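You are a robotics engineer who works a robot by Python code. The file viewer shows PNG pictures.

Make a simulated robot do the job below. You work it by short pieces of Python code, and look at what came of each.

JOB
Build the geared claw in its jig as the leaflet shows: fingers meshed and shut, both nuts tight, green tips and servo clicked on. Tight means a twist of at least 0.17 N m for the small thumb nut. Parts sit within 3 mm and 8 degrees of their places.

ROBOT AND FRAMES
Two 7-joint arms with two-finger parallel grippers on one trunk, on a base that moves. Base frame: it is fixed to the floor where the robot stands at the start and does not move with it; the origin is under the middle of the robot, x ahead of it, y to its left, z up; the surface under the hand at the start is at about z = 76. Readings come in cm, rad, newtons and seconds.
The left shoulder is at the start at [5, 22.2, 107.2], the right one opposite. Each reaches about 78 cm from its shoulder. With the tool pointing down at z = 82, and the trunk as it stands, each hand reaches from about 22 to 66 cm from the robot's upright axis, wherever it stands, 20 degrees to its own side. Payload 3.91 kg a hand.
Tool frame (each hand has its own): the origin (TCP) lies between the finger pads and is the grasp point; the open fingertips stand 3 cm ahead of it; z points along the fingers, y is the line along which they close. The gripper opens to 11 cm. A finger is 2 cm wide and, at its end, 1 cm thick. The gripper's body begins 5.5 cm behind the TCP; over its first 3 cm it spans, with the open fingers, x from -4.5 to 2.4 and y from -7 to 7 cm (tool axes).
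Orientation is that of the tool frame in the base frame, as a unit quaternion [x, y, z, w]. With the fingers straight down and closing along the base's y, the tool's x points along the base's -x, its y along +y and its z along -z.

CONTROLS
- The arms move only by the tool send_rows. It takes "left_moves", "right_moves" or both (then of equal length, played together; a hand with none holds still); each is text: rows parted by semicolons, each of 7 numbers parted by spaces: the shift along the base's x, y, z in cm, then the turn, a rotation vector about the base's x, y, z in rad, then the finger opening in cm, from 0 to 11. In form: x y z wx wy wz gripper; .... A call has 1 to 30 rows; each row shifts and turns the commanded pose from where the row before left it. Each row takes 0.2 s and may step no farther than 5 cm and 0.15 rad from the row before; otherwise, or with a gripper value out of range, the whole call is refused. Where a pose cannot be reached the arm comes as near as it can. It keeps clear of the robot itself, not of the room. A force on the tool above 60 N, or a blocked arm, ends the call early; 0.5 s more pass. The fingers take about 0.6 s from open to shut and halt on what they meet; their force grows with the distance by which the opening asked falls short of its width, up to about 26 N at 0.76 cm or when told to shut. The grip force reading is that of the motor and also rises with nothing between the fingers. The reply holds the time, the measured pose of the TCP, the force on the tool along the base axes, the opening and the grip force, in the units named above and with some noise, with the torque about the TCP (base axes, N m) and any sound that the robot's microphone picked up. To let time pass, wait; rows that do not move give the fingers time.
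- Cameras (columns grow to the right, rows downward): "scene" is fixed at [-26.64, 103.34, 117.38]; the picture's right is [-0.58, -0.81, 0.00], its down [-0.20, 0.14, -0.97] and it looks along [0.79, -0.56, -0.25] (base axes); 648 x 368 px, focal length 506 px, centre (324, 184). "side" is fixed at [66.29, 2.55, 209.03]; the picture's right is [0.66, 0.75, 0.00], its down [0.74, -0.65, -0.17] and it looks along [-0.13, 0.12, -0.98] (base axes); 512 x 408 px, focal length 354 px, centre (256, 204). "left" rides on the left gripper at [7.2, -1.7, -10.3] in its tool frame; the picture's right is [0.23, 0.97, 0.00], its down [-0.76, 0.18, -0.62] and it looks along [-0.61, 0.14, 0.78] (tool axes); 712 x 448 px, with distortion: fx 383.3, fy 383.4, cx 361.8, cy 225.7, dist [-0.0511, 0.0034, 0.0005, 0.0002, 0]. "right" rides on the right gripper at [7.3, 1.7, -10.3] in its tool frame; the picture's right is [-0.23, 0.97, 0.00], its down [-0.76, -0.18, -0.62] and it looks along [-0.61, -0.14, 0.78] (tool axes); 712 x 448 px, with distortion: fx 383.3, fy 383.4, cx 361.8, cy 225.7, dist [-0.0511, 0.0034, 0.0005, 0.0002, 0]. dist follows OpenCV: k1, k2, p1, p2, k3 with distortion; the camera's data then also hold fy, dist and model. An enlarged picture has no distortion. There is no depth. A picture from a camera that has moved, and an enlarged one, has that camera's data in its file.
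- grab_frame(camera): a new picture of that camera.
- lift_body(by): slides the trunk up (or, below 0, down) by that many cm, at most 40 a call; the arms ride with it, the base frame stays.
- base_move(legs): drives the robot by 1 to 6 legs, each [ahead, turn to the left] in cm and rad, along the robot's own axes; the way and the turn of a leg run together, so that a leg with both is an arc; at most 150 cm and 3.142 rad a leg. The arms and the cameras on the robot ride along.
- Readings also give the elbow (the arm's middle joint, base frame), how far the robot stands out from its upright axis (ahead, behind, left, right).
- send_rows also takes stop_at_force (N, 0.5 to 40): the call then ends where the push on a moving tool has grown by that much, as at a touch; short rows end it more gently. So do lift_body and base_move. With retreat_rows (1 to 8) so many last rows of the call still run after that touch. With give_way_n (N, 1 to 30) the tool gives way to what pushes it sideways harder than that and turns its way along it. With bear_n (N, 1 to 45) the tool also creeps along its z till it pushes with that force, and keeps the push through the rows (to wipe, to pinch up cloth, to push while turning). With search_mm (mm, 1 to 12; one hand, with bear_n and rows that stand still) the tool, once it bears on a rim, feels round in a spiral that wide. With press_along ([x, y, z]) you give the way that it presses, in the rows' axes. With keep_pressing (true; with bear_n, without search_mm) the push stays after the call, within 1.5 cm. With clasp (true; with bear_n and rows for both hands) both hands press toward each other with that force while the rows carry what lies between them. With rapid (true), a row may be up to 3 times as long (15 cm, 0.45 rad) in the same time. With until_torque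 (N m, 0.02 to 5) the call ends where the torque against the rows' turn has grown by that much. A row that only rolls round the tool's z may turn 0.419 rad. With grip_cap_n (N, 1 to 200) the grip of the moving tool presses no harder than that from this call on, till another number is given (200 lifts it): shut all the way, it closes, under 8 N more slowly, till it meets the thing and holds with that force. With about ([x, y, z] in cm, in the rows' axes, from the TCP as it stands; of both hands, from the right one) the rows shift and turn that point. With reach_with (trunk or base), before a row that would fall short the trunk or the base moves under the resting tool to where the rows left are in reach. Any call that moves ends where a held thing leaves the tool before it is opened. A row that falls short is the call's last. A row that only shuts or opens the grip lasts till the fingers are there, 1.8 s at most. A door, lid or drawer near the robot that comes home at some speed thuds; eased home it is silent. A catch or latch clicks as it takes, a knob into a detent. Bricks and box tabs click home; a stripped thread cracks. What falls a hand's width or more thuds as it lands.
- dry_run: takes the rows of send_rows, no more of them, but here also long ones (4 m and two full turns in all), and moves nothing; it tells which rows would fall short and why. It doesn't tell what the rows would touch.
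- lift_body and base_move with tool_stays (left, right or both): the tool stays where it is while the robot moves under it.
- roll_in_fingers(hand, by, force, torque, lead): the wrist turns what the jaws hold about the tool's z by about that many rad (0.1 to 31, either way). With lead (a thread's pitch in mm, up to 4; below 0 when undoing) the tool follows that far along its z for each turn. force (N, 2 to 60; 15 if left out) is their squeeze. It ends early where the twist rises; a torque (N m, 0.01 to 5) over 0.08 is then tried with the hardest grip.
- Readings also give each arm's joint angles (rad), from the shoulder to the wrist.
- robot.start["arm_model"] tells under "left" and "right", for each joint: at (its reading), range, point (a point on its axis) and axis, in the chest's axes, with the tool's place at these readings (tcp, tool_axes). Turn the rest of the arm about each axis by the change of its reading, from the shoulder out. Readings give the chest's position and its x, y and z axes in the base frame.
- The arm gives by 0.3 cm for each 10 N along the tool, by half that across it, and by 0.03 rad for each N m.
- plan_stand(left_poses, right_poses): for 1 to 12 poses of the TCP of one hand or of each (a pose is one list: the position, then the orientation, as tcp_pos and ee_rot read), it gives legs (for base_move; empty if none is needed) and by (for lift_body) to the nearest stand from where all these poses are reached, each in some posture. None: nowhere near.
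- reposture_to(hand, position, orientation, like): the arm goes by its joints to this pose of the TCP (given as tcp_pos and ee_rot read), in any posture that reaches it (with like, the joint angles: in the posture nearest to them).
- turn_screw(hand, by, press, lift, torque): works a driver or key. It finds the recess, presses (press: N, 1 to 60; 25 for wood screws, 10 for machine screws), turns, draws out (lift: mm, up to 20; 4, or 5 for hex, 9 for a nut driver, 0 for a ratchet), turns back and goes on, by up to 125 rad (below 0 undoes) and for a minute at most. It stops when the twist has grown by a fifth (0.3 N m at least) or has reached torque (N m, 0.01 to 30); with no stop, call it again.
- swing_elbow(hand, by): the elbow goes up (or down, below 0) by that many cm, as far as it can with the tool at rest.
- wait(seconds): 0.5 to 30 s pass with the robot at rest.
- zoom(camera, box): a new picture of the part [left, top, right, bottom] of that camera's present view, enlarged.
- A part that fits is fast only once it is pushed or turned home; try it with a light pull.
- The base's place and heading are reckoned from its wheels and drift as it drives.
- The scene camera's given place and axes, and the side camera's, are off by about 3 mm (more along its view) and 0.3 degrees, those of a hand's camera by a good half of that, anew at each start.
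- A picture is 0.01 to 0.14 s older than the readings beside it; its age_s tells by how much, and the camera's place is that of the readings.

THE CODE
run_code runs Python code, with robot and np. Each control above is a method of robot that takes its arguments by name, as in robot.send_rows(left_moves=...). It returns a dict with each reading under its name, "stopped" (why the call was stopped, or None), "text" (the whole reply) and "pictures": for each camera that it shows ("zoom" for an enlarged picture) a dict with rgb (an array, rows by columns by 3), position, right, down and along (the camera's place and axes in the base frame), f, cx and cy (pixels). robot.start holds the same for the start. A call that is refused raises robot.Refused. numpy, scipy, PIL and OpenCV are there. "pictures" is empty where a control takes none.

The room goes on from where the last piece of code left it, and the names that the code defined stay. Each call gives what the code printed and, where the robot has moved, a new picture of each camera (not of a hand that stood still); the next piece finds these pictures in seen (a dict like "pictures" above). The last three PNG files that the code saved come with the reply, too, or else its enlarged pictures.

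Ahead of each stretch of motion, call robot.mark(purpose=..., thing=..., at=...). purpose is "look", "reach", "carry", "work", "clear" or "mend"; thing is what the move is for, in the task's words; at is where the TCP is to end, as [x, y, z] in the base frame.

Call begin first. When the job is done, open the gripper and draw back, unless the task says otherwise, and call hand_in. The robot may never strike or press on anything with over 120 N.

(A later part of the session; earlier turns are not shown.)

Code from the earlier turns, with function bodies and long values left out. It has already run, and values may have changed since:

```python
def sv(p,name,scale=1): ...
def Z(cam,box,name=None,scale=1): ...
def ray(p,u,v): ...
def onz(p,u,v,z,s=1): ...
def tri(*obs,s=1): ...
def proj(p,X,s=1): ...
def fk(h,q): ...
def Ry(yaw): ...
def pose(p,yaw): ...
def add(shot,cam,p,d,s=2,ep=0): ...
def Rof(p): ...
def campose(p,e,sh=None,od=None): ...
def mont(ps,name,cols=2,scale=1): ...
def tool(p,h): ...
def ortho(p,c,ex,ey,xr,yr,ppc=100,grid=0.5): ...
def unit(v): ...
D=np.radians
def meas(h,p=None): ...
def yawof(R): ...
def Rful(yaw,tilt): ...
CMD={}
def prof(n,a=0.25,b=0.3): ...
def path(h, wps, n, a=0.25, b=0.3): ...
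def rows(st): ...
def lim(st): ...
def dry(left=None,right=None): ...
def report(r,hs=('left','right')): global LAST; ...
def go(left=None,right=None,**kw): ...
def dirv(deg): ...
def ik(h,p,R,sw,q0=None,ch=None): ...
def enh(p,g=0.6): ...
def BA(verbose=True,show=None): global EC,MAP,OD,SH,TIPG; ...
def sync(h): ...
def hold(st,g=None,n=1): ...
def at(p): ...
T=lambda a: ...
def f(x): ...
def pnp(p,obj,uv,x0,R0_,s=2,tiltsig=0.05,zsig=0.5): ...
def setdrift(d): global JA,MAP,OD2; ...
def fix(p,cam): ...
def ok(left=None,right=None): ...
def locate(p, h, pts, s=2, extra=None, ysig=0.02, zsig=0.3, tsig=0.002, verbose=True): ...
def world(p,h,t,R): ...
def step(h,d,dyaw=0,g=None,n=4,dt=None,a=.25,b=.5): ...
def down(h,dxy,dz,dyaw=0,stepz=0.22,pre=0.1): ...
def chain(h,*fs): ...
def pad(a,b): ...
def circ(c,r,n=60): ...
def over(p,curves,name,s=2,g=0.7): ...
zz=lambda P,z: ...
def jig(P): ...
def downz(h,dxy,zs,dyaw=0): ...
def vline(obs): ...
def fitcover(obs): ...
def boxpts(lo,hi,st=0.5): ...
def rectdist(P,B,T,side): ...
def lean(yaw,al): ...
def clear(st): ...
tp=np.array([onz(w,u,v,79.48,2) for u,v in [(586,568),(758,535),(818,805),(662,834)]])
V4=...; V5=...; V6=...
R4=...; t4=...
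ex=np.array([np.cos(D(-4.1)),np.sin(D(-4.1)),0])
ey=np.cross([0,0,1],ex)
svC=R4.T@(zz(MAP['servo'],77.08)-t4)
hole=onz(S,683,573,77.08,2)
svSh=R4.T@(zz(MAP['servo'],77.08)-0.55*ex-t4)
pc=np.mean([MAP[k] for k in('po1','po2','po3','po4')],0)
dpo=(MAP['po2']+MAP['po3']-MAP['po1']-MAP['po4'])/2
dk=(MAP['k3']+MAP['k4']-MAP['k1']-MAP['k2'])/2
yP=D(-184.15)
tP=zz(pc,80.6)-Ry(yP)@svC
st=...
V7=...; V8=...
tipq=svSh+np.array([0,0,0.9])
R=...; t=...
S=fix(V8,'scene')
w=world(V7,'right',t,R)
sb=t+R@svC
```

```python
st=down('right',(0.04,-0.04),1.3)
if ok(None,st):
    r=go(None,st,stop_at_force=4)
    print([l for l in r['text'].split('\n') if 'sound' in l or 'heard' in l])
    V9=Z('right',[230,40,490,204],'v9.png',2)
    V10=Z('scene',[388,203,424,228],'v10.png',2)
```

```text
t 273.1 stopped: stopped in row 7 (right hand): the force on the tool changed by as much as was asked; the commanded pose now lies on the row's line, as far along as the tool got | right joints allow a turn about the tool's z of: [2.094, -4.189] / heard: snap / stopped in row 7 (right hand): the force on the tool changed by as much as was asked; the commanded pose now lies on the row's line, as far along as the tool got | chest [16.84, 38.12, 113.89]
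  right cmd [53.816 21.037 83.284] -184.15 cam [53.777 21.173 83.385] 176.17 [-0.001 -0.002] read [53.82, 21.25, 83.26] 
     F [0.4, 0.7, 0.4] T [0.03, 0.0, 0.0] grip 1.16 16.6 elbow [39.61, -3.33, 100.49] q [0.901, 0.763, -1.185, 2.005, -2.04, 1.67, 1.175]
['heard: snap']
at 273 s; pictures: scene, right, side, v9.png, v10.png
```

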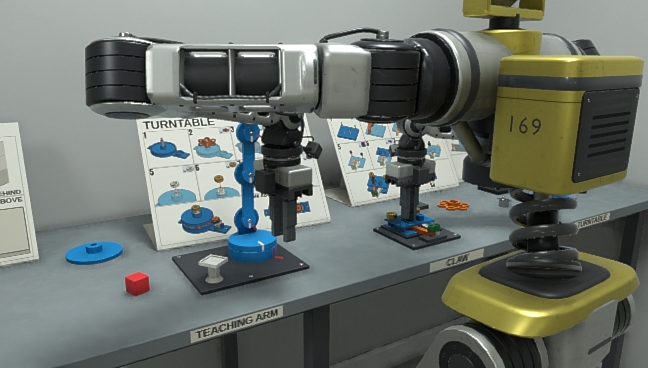

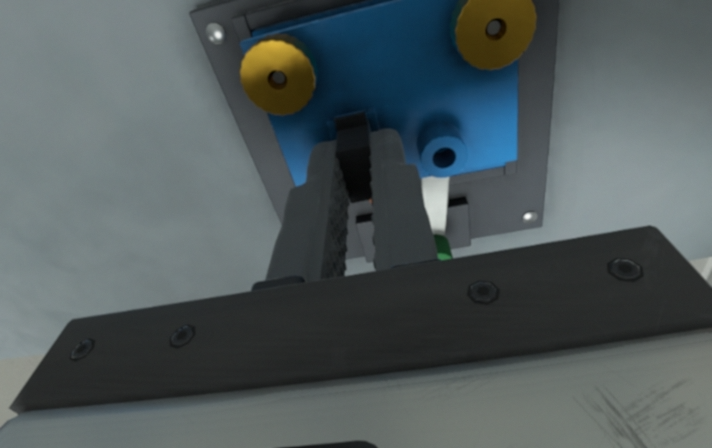

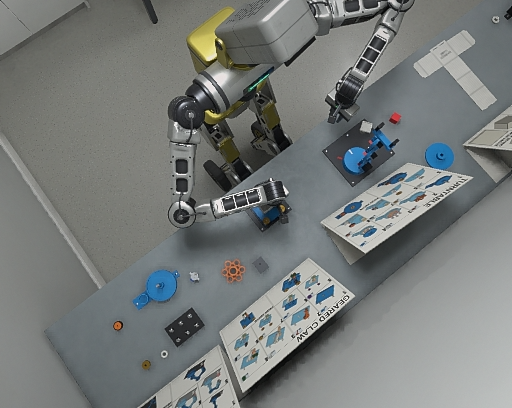

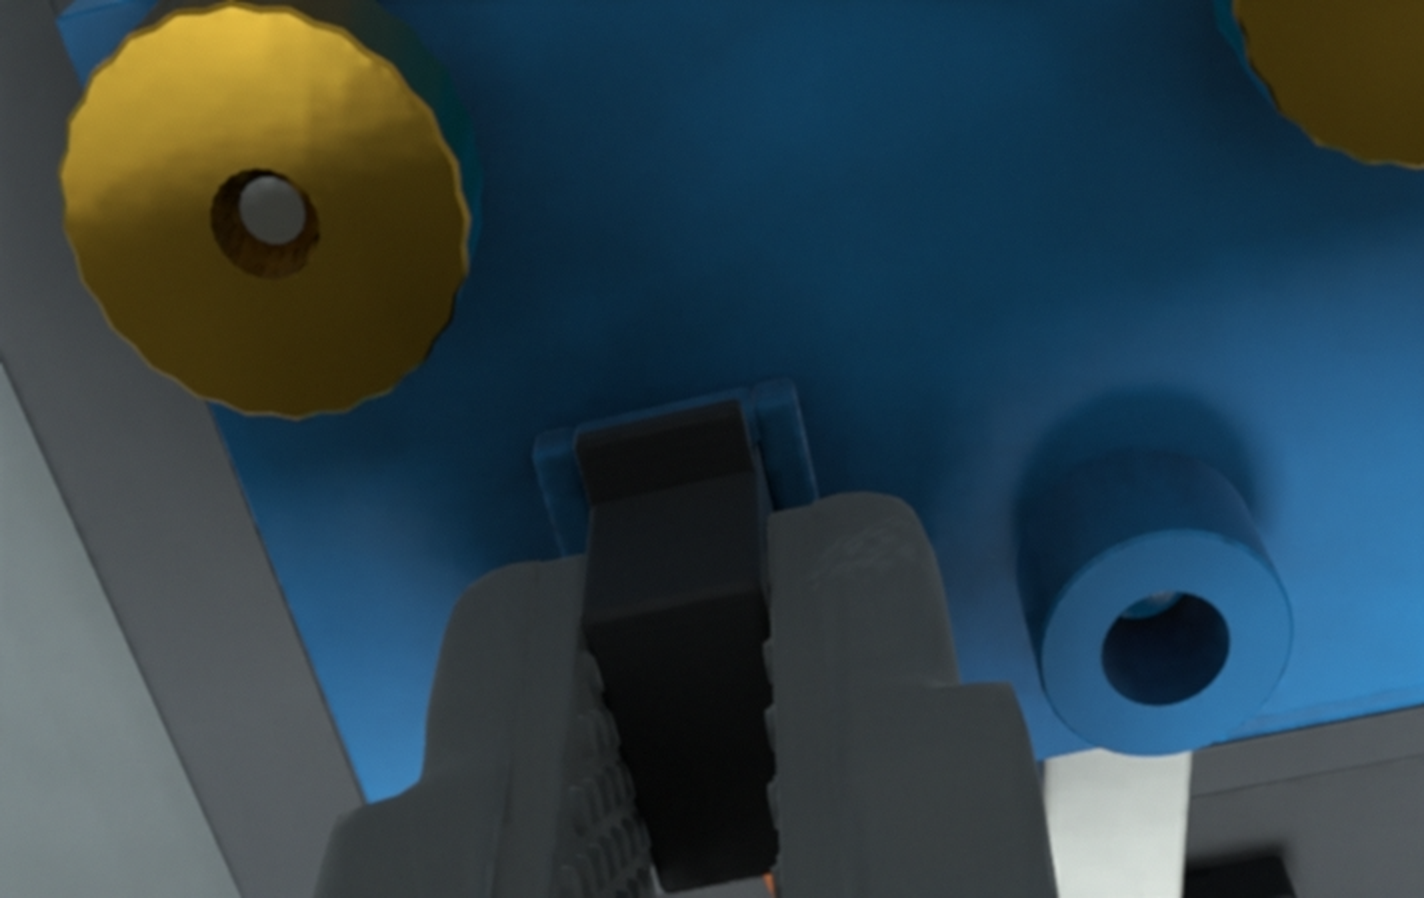

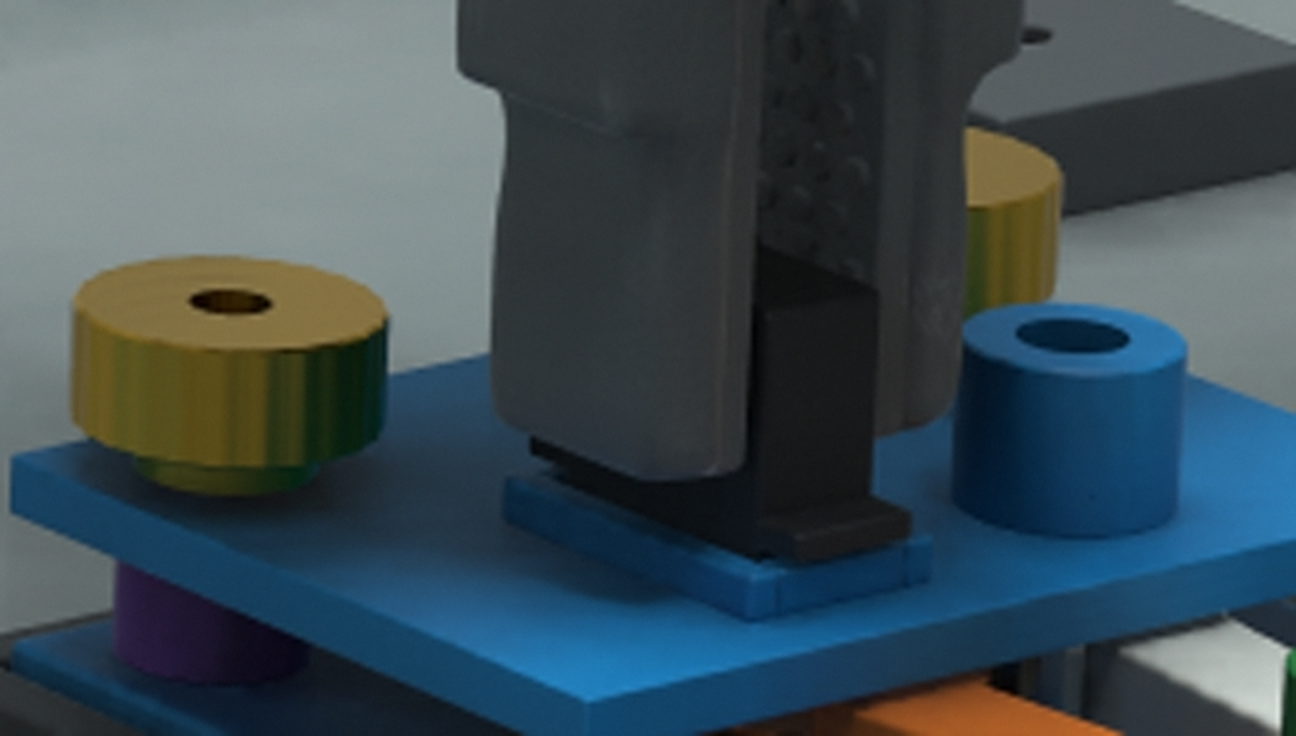

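```python
sync('right')
robot.mark(purpose='work',thing='servo',at=at(CMD['right']['p']-[0,0,0.1]))
r=go(None,downz('right',(0,0),[0.12,0.24,0.36]),stop_at_force=8)
V11=Z('scene',[388,203,424,228],'v11.png',2)
V11b=Z('scene',[360,185,468,246],'v11b.png',2)
```

```text
t 273.8 stopped: None | right joints allow a turn about the tool's z of: [2.094, -4.189] | chest [16.82, 38.14, 113.91]
  right cmd [53.777 21.173 83.025] -183.83 cam [53.8   21.068 83.393] 176.10 [ 0.002 -0.002] read [53.81, 21.24, 83.26] 
     F [1.1, -0.2, 6.3] T [-0.03, 0.07, 0.04] grip 1.16 16.2 elbow [39.07, -3.79, 100.57] q [0.899, 0.764, -1.185, 2.007, -2.042, 1.667, 1.173]
at 274 s; pictures: scene, side, v11.png, v11b.png
```

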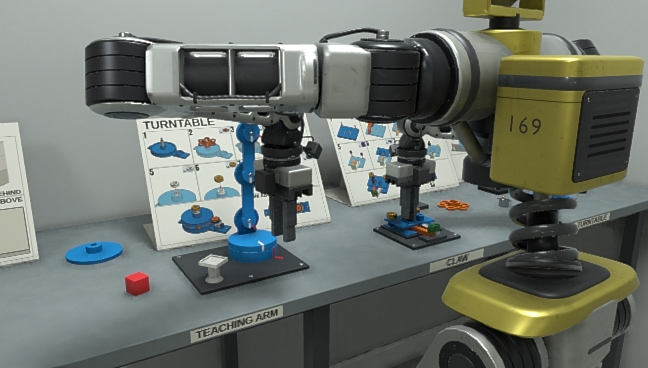

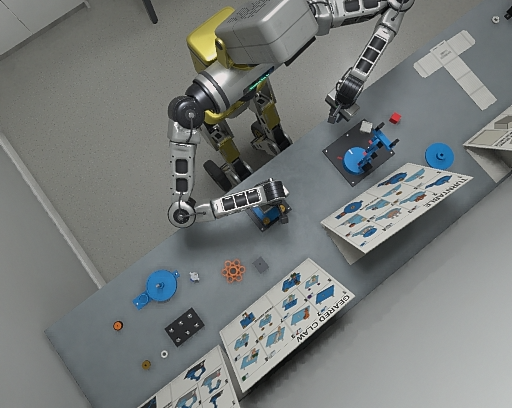

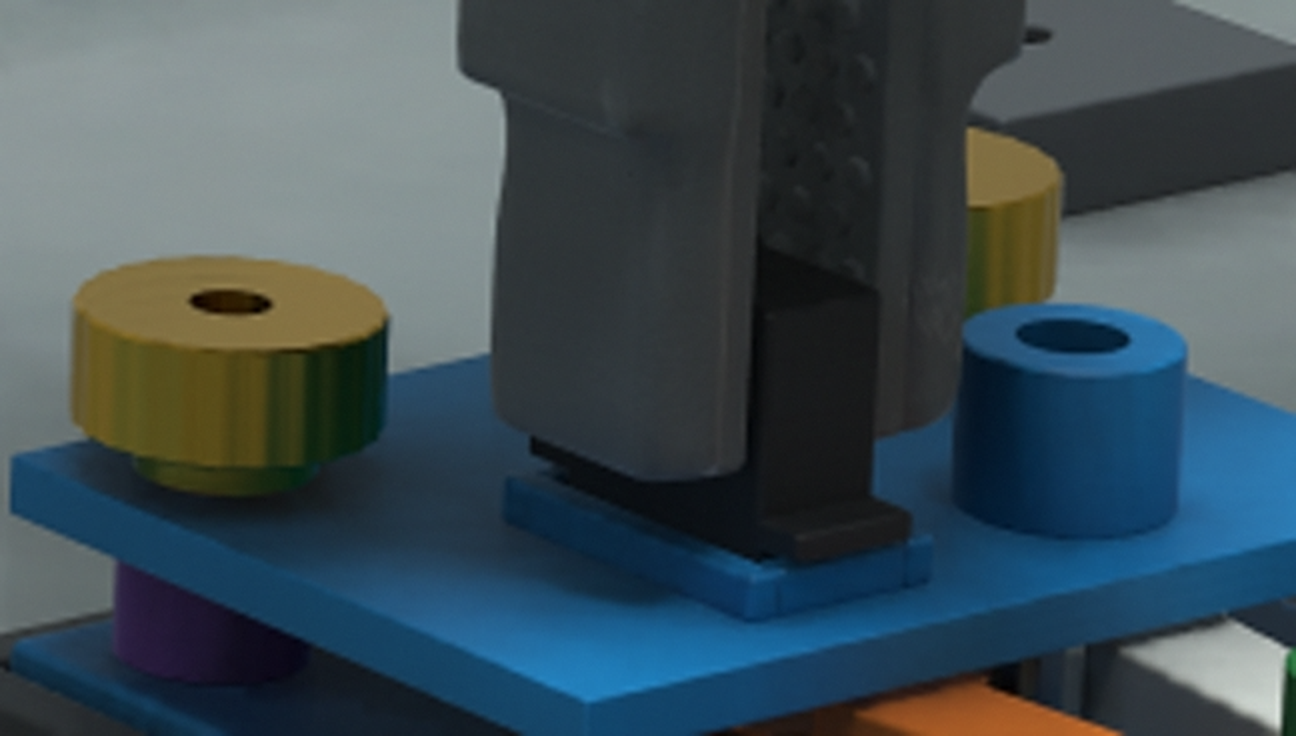

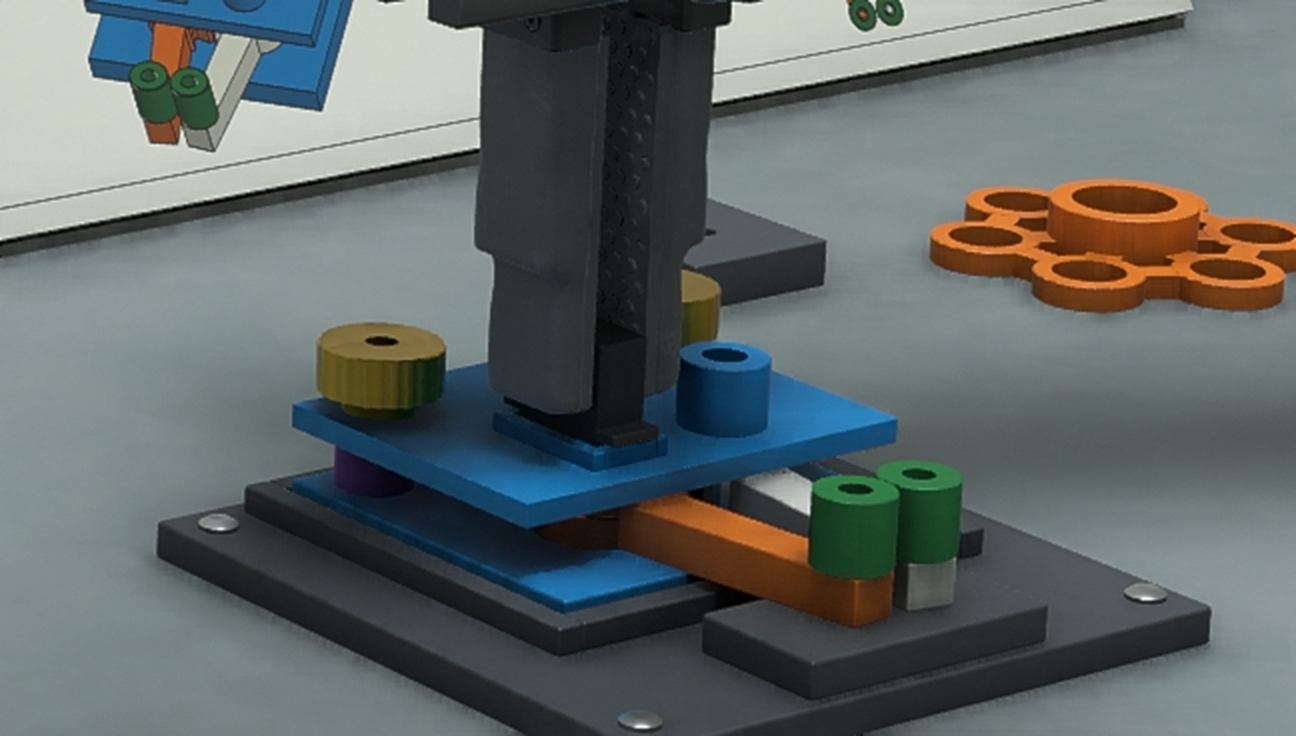

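```python
S=fix(V11,'scene')
for z in (81.5,81.6,81.7): print(z,proj(S,zz(pc-1.1*ex+0.58*ey,z),2),proj(S,zz(pc-1.1*ex-0.58*ey,z),2))
r=go(None,downz('right',(0,0),[-0.25,-0.45,-0.58]))
V12=Z('scene',[388,203,424,228],'v12.png',2)
V12b=Z('scene',[360,185,468,246],'v12b.png',2)
```

```text
81.5 [[762.023 321.013]] [[874.331 297.371]]
81.6 [[762.623 308.809]] [[874.952 285.225]]
81.7 [[763.223 296.6  ]] [[875.574 273.073]]
t 274.7 stopped: None | right joints allow a turn about the tool's z of: [2.094, -4.189] | chest [16.87, 38.12, 113.88]
  right cmd [53.777 21.173 83.605] -183.83 cam [53.847 21.138 83.455] 176.04 [0.003 0.003] read [53.66, 21.14, 83.34] 
     F [2.0, 1.4, -2.6] T [0.14, -0.09, 0.03] grip 1.16 16.4 elbow [39.28, -3.77, 100.38] q [0.899, 0.768, -1.182, 2.014, -2.04, 1.667, 1.176]
at 275 s; pictures: scene, side, v12.png, v12b.png
```

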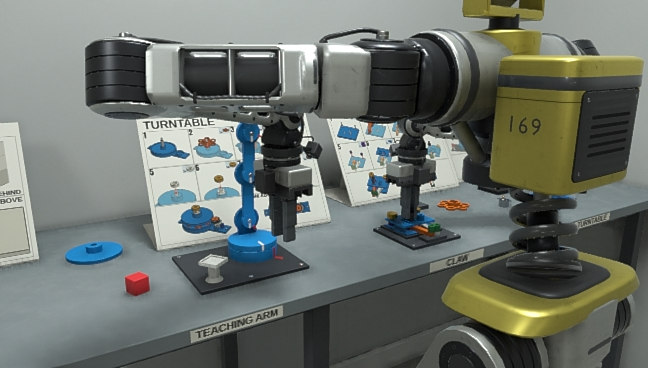

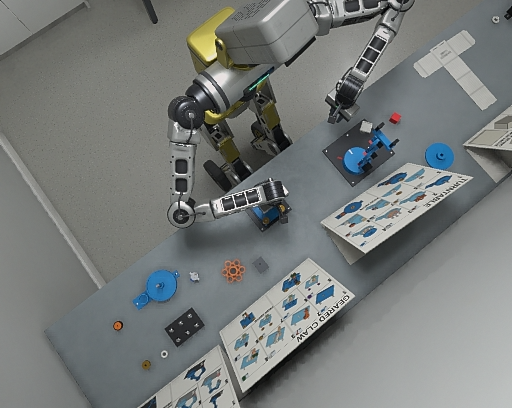

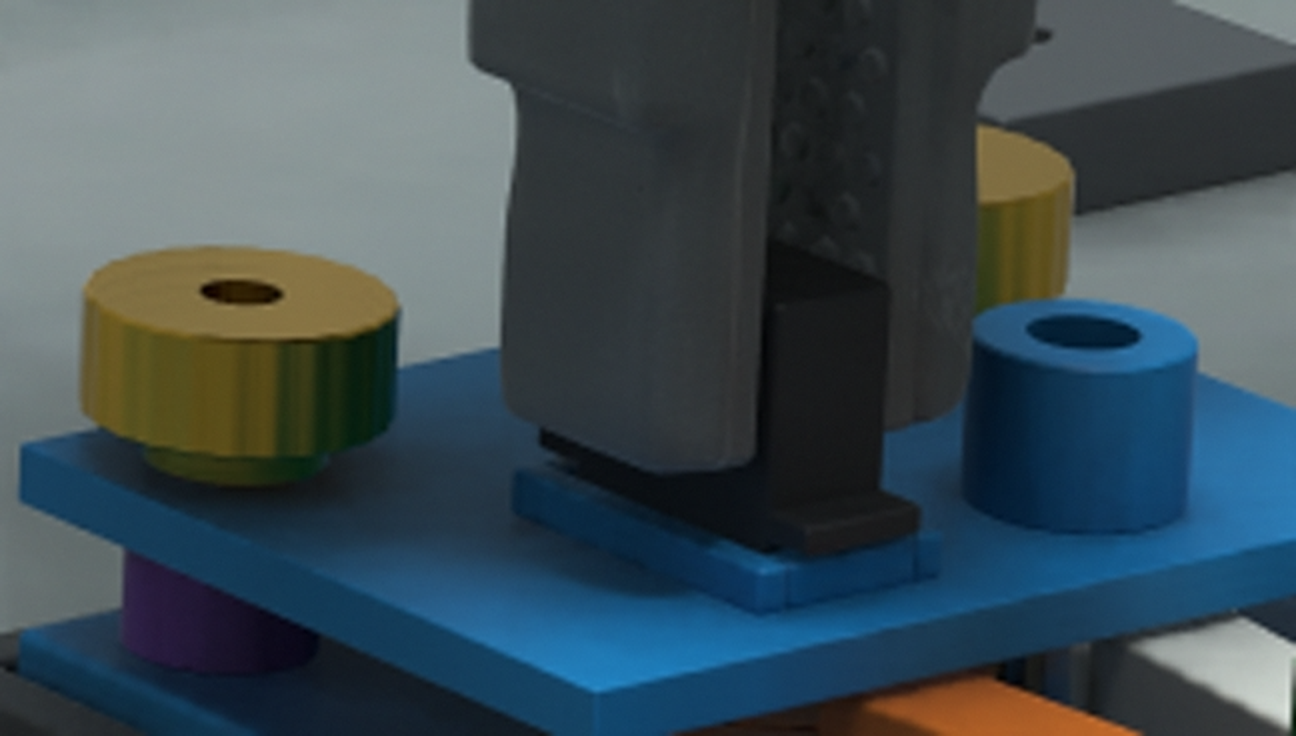

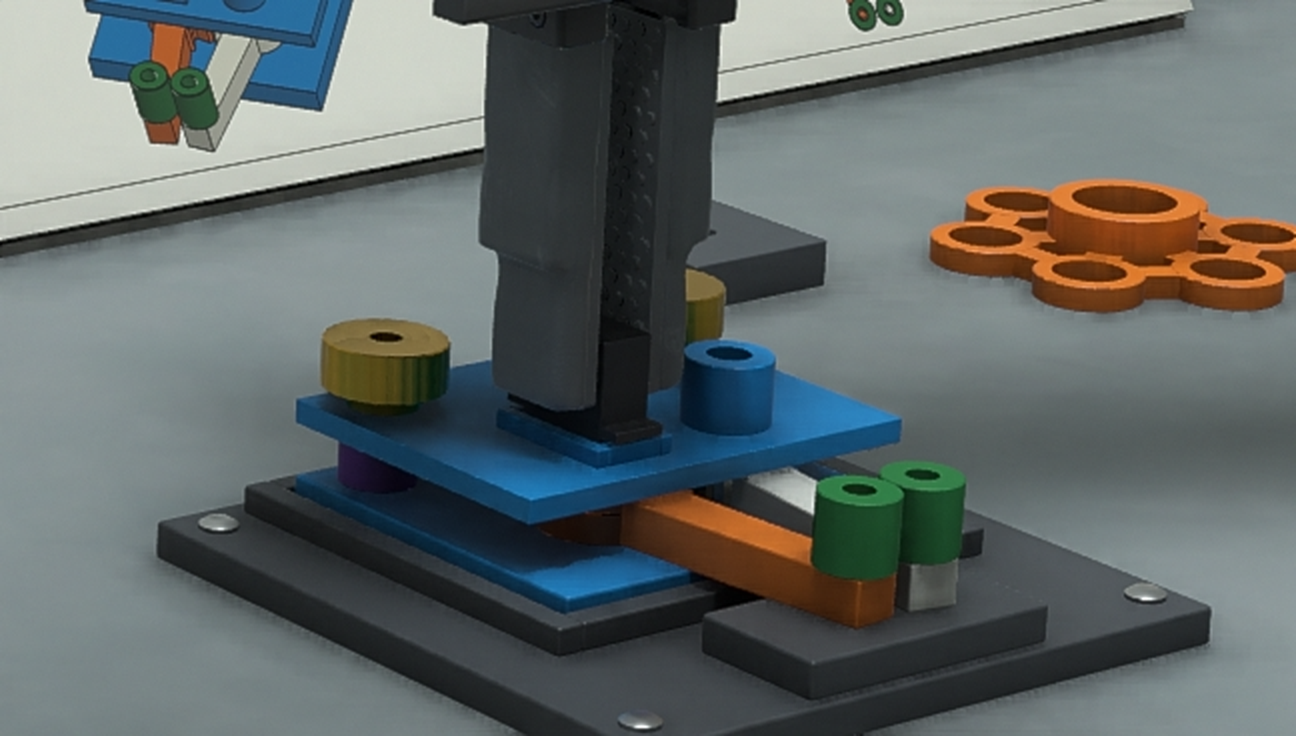

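```python
r=go(None,downz('right',(0.02,0.0),[0.2,0.36]))
c=CMD['right']; s1=dict(c,g=1.8); end=np.array([49.0,8.0,94.0])
CMD['right']=s1
st=[c]+path('right',[(c['p']+[0,0,0.8],None,1.8),(c['p']+[0,0,2.6],None,3.0),(c['p']+[-1.2,-3.2,7.0],None,4.0),(end,None,None)],12,a=0.35,b=0.4)
CMD['right']=c
if ok(None,st):
    robot.mark(purpose='clear',thing='servo',at=at(end))
    r=go(None,st)
    F1=Z('side',[238,183,294,228],'f1.png',2)
    F2=Z('scene',[360,190,468,251],'f2.png',2)
    F3=Z('scene',[355,155,455,212],'f3.png',2)
```

```text
t 275.4 stopped: None | right joints allow a turn about the tool's z of: [2.094, -4.189] | chest [16.84, 38.16, 113.91]
  right cmd [53.797 21.173 83.245] -183.83 cam [53.756 20.993 83.236] 176.10 [ 0.003 -0.001] read [53.72, 21.18, 83.21] 
     F [1.9, 2.8, 1.5] T [0.01, -0.01, -0.05] grip 1.16 16.5 elbow [39.28, -3.77, 100.38] q [0.897, 0.766, -1.183, 2.011, -2.042, 1.667, 1.175]
t 278.5 stopped: None | right joints allow a turn about the tool's z of: [1.92, -3.84] | chest [16.84, 38.12, 113.89]
  right cmd [49.  8. 94.] -183.83 cam [48.913  7.792 94.079] 176.16 [0.002 0.002] read [48.95, 7.98, 93.88] 
     F [-0.4, -0.2, -0.3] T [0.02, 0.01, 0.02] grip 3.88 0.0 elbow [28.84, -12.53, 109.55] q [0.937, 1.312, -0.916, 2.26, -1.667, 1.693, 0.937]
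at 279 s; pictures: scene, right, side, f1.png, f2.png, f3.png
```

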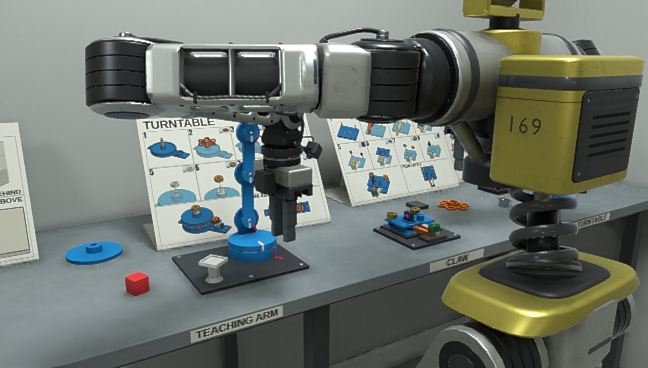

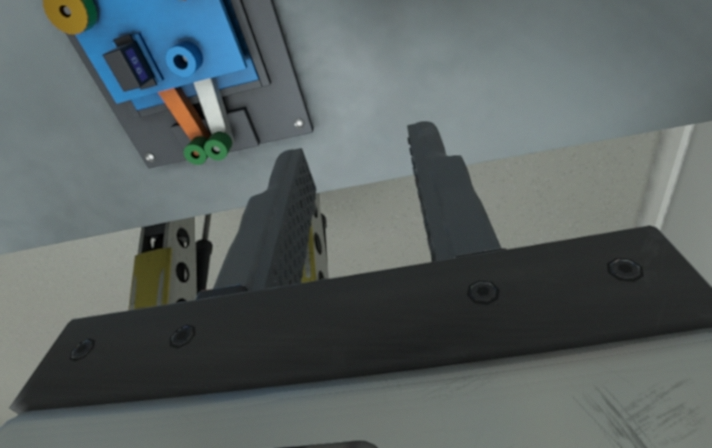

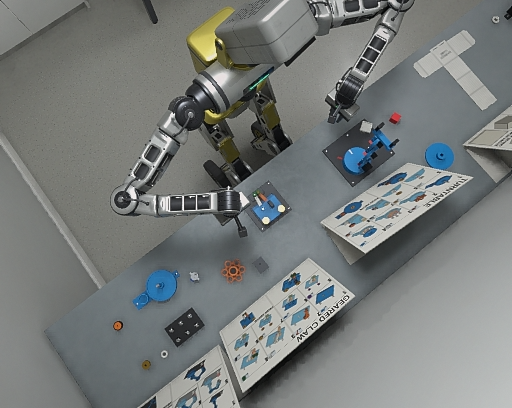

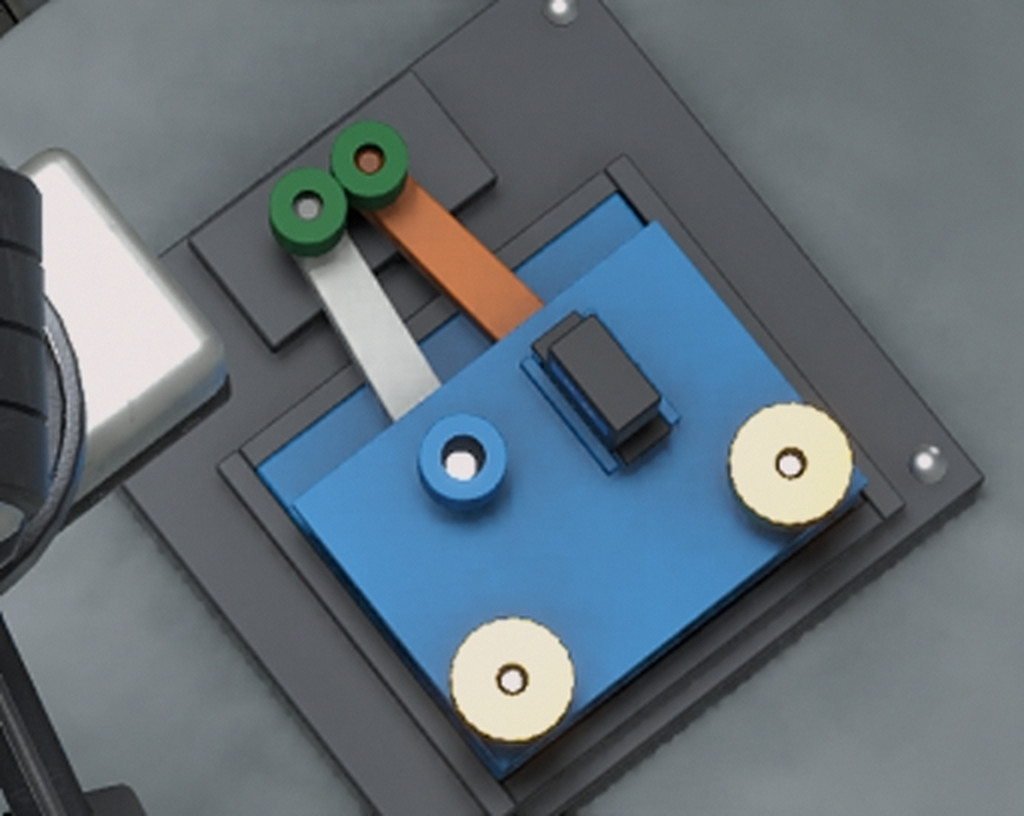

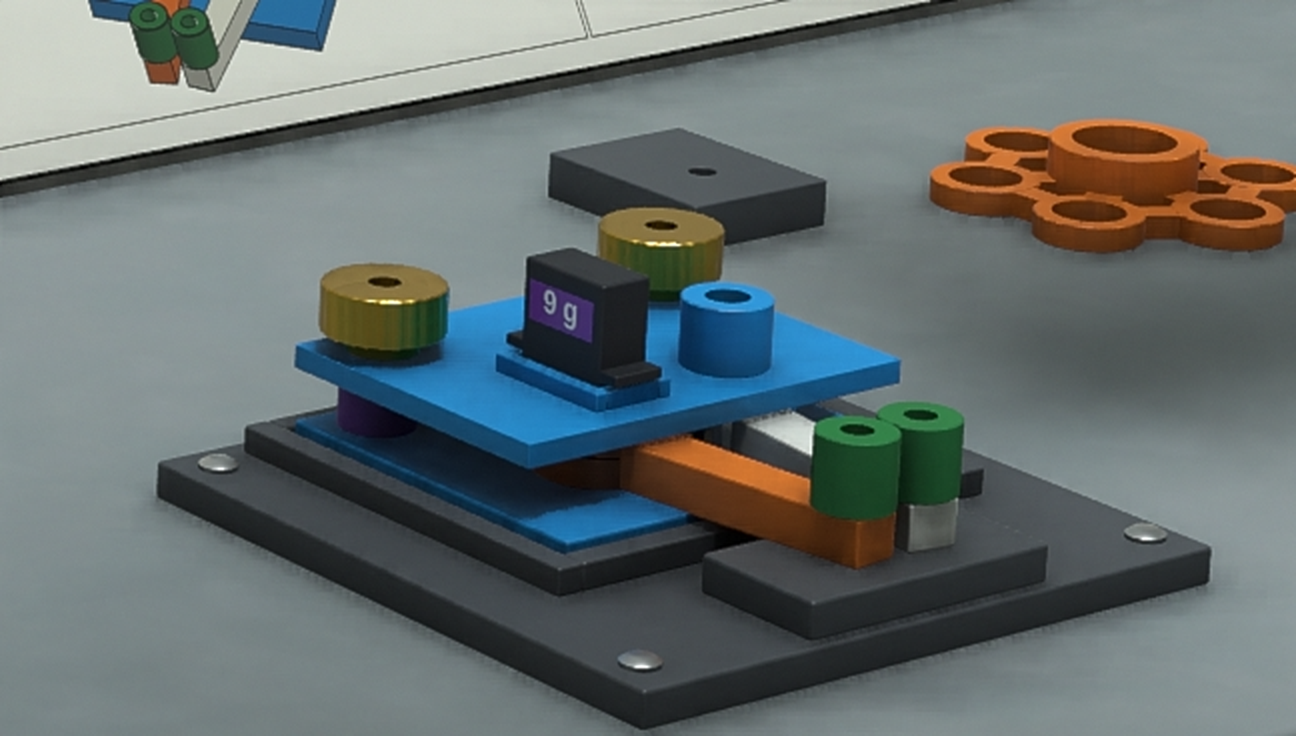

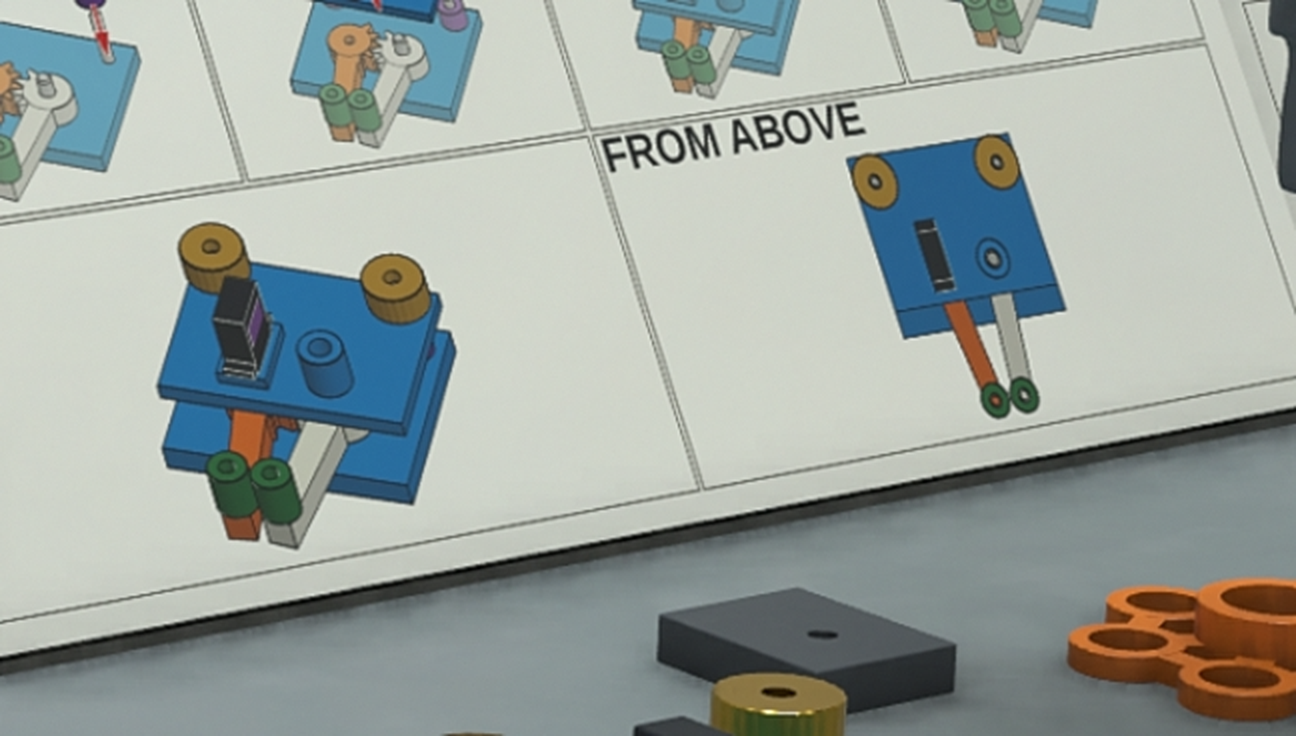

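```python
Sd=fix(F1,'side'); S=fix(F2,'scene'); P={}
for k,a,b in [('k4',(655,220),(528,445)),('k1',(292,505),(900,361)),('k3',(867,480),(295,345)),('nL',(791,463),(384,282)),('nR',(512,679),(661,225)),('tO',(370,157),(857,429)),('tW',(308,205),(921,414)),('servo',(590,315),(605,285))]:
    P[k],e=tri((Sd,)+a,(S,)+b,s=2); print(k,P[k],round(e[0],2),jig(P[k]))
print('tip distance',np.linalg.norm(P['tO']-P['tW']))
from PIL import Image
im=np.concatenate([robot.start['pictures']['side']['rgb'],robot.grab_frame(camera='side')['pictures']['side']['rgb']],1).astype('uint8')
Image.fromarray(im).resize((im.shape[1]*3//2,im.shape[0]*3//2),Image.LANCZOS).save('cmp.png')
F4=Z('right',[40,0,320,176],'f4.png',2)
```

```text
k4 [51.871 24.357 79.147] 0.01 [-1.716  4.773 79.147]
k1 [51.255 14.766 79.117] 0.01 [-1.677 -4.837 79.117]
k3 [58.808 23.9   79.16 ] 0.01 [ 5.236  4.79  79.16 ]
nL [57.593 22.736 80.574] 0.01 [ 4.103  3.546 80.574]
nR [57.061 15.536 80.586] 0.01 [ 4.063 -3.674 80.586]
tO [47.058 20.713 80.098] 0.01 [-6.27   0.809 80.098]
tW [46.95  19.088 80.096] 0.01 [-6.267 -0.819 80.096]
servo [52.714 21.618 81.585] 0.0 [-0.688  2.098 81.585]
tip distance 1.6282134352966762
at 279 s; pictures: cmp.png, f4.png
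```

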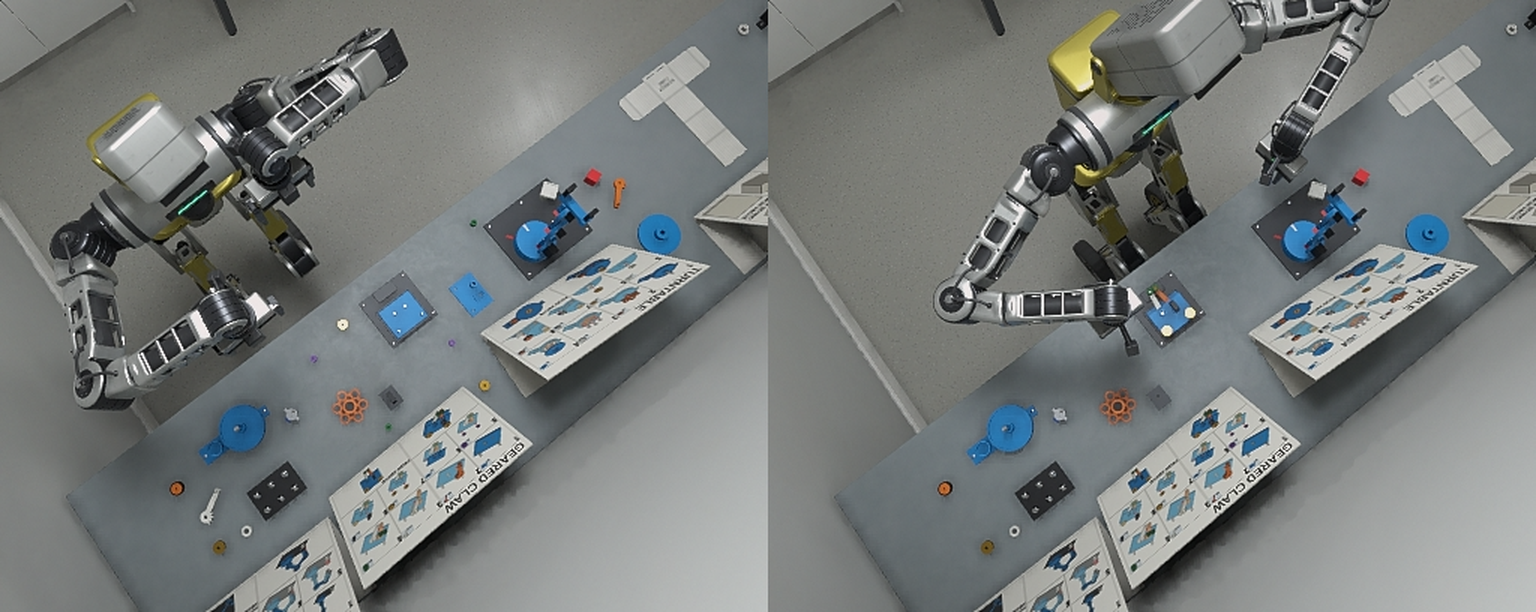

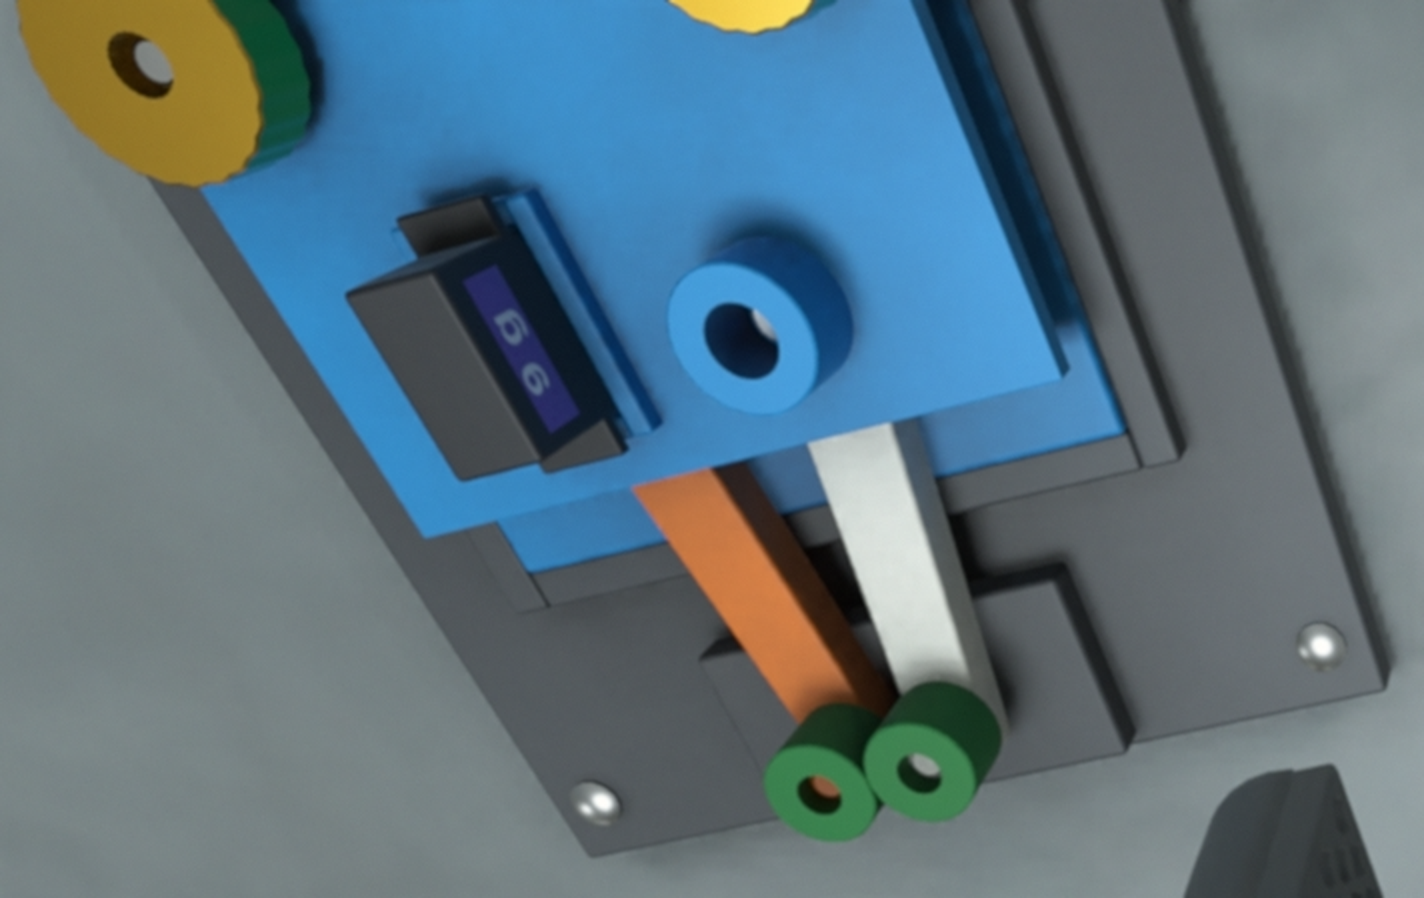

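Request:
hand_in()

```text
Handed in.
```

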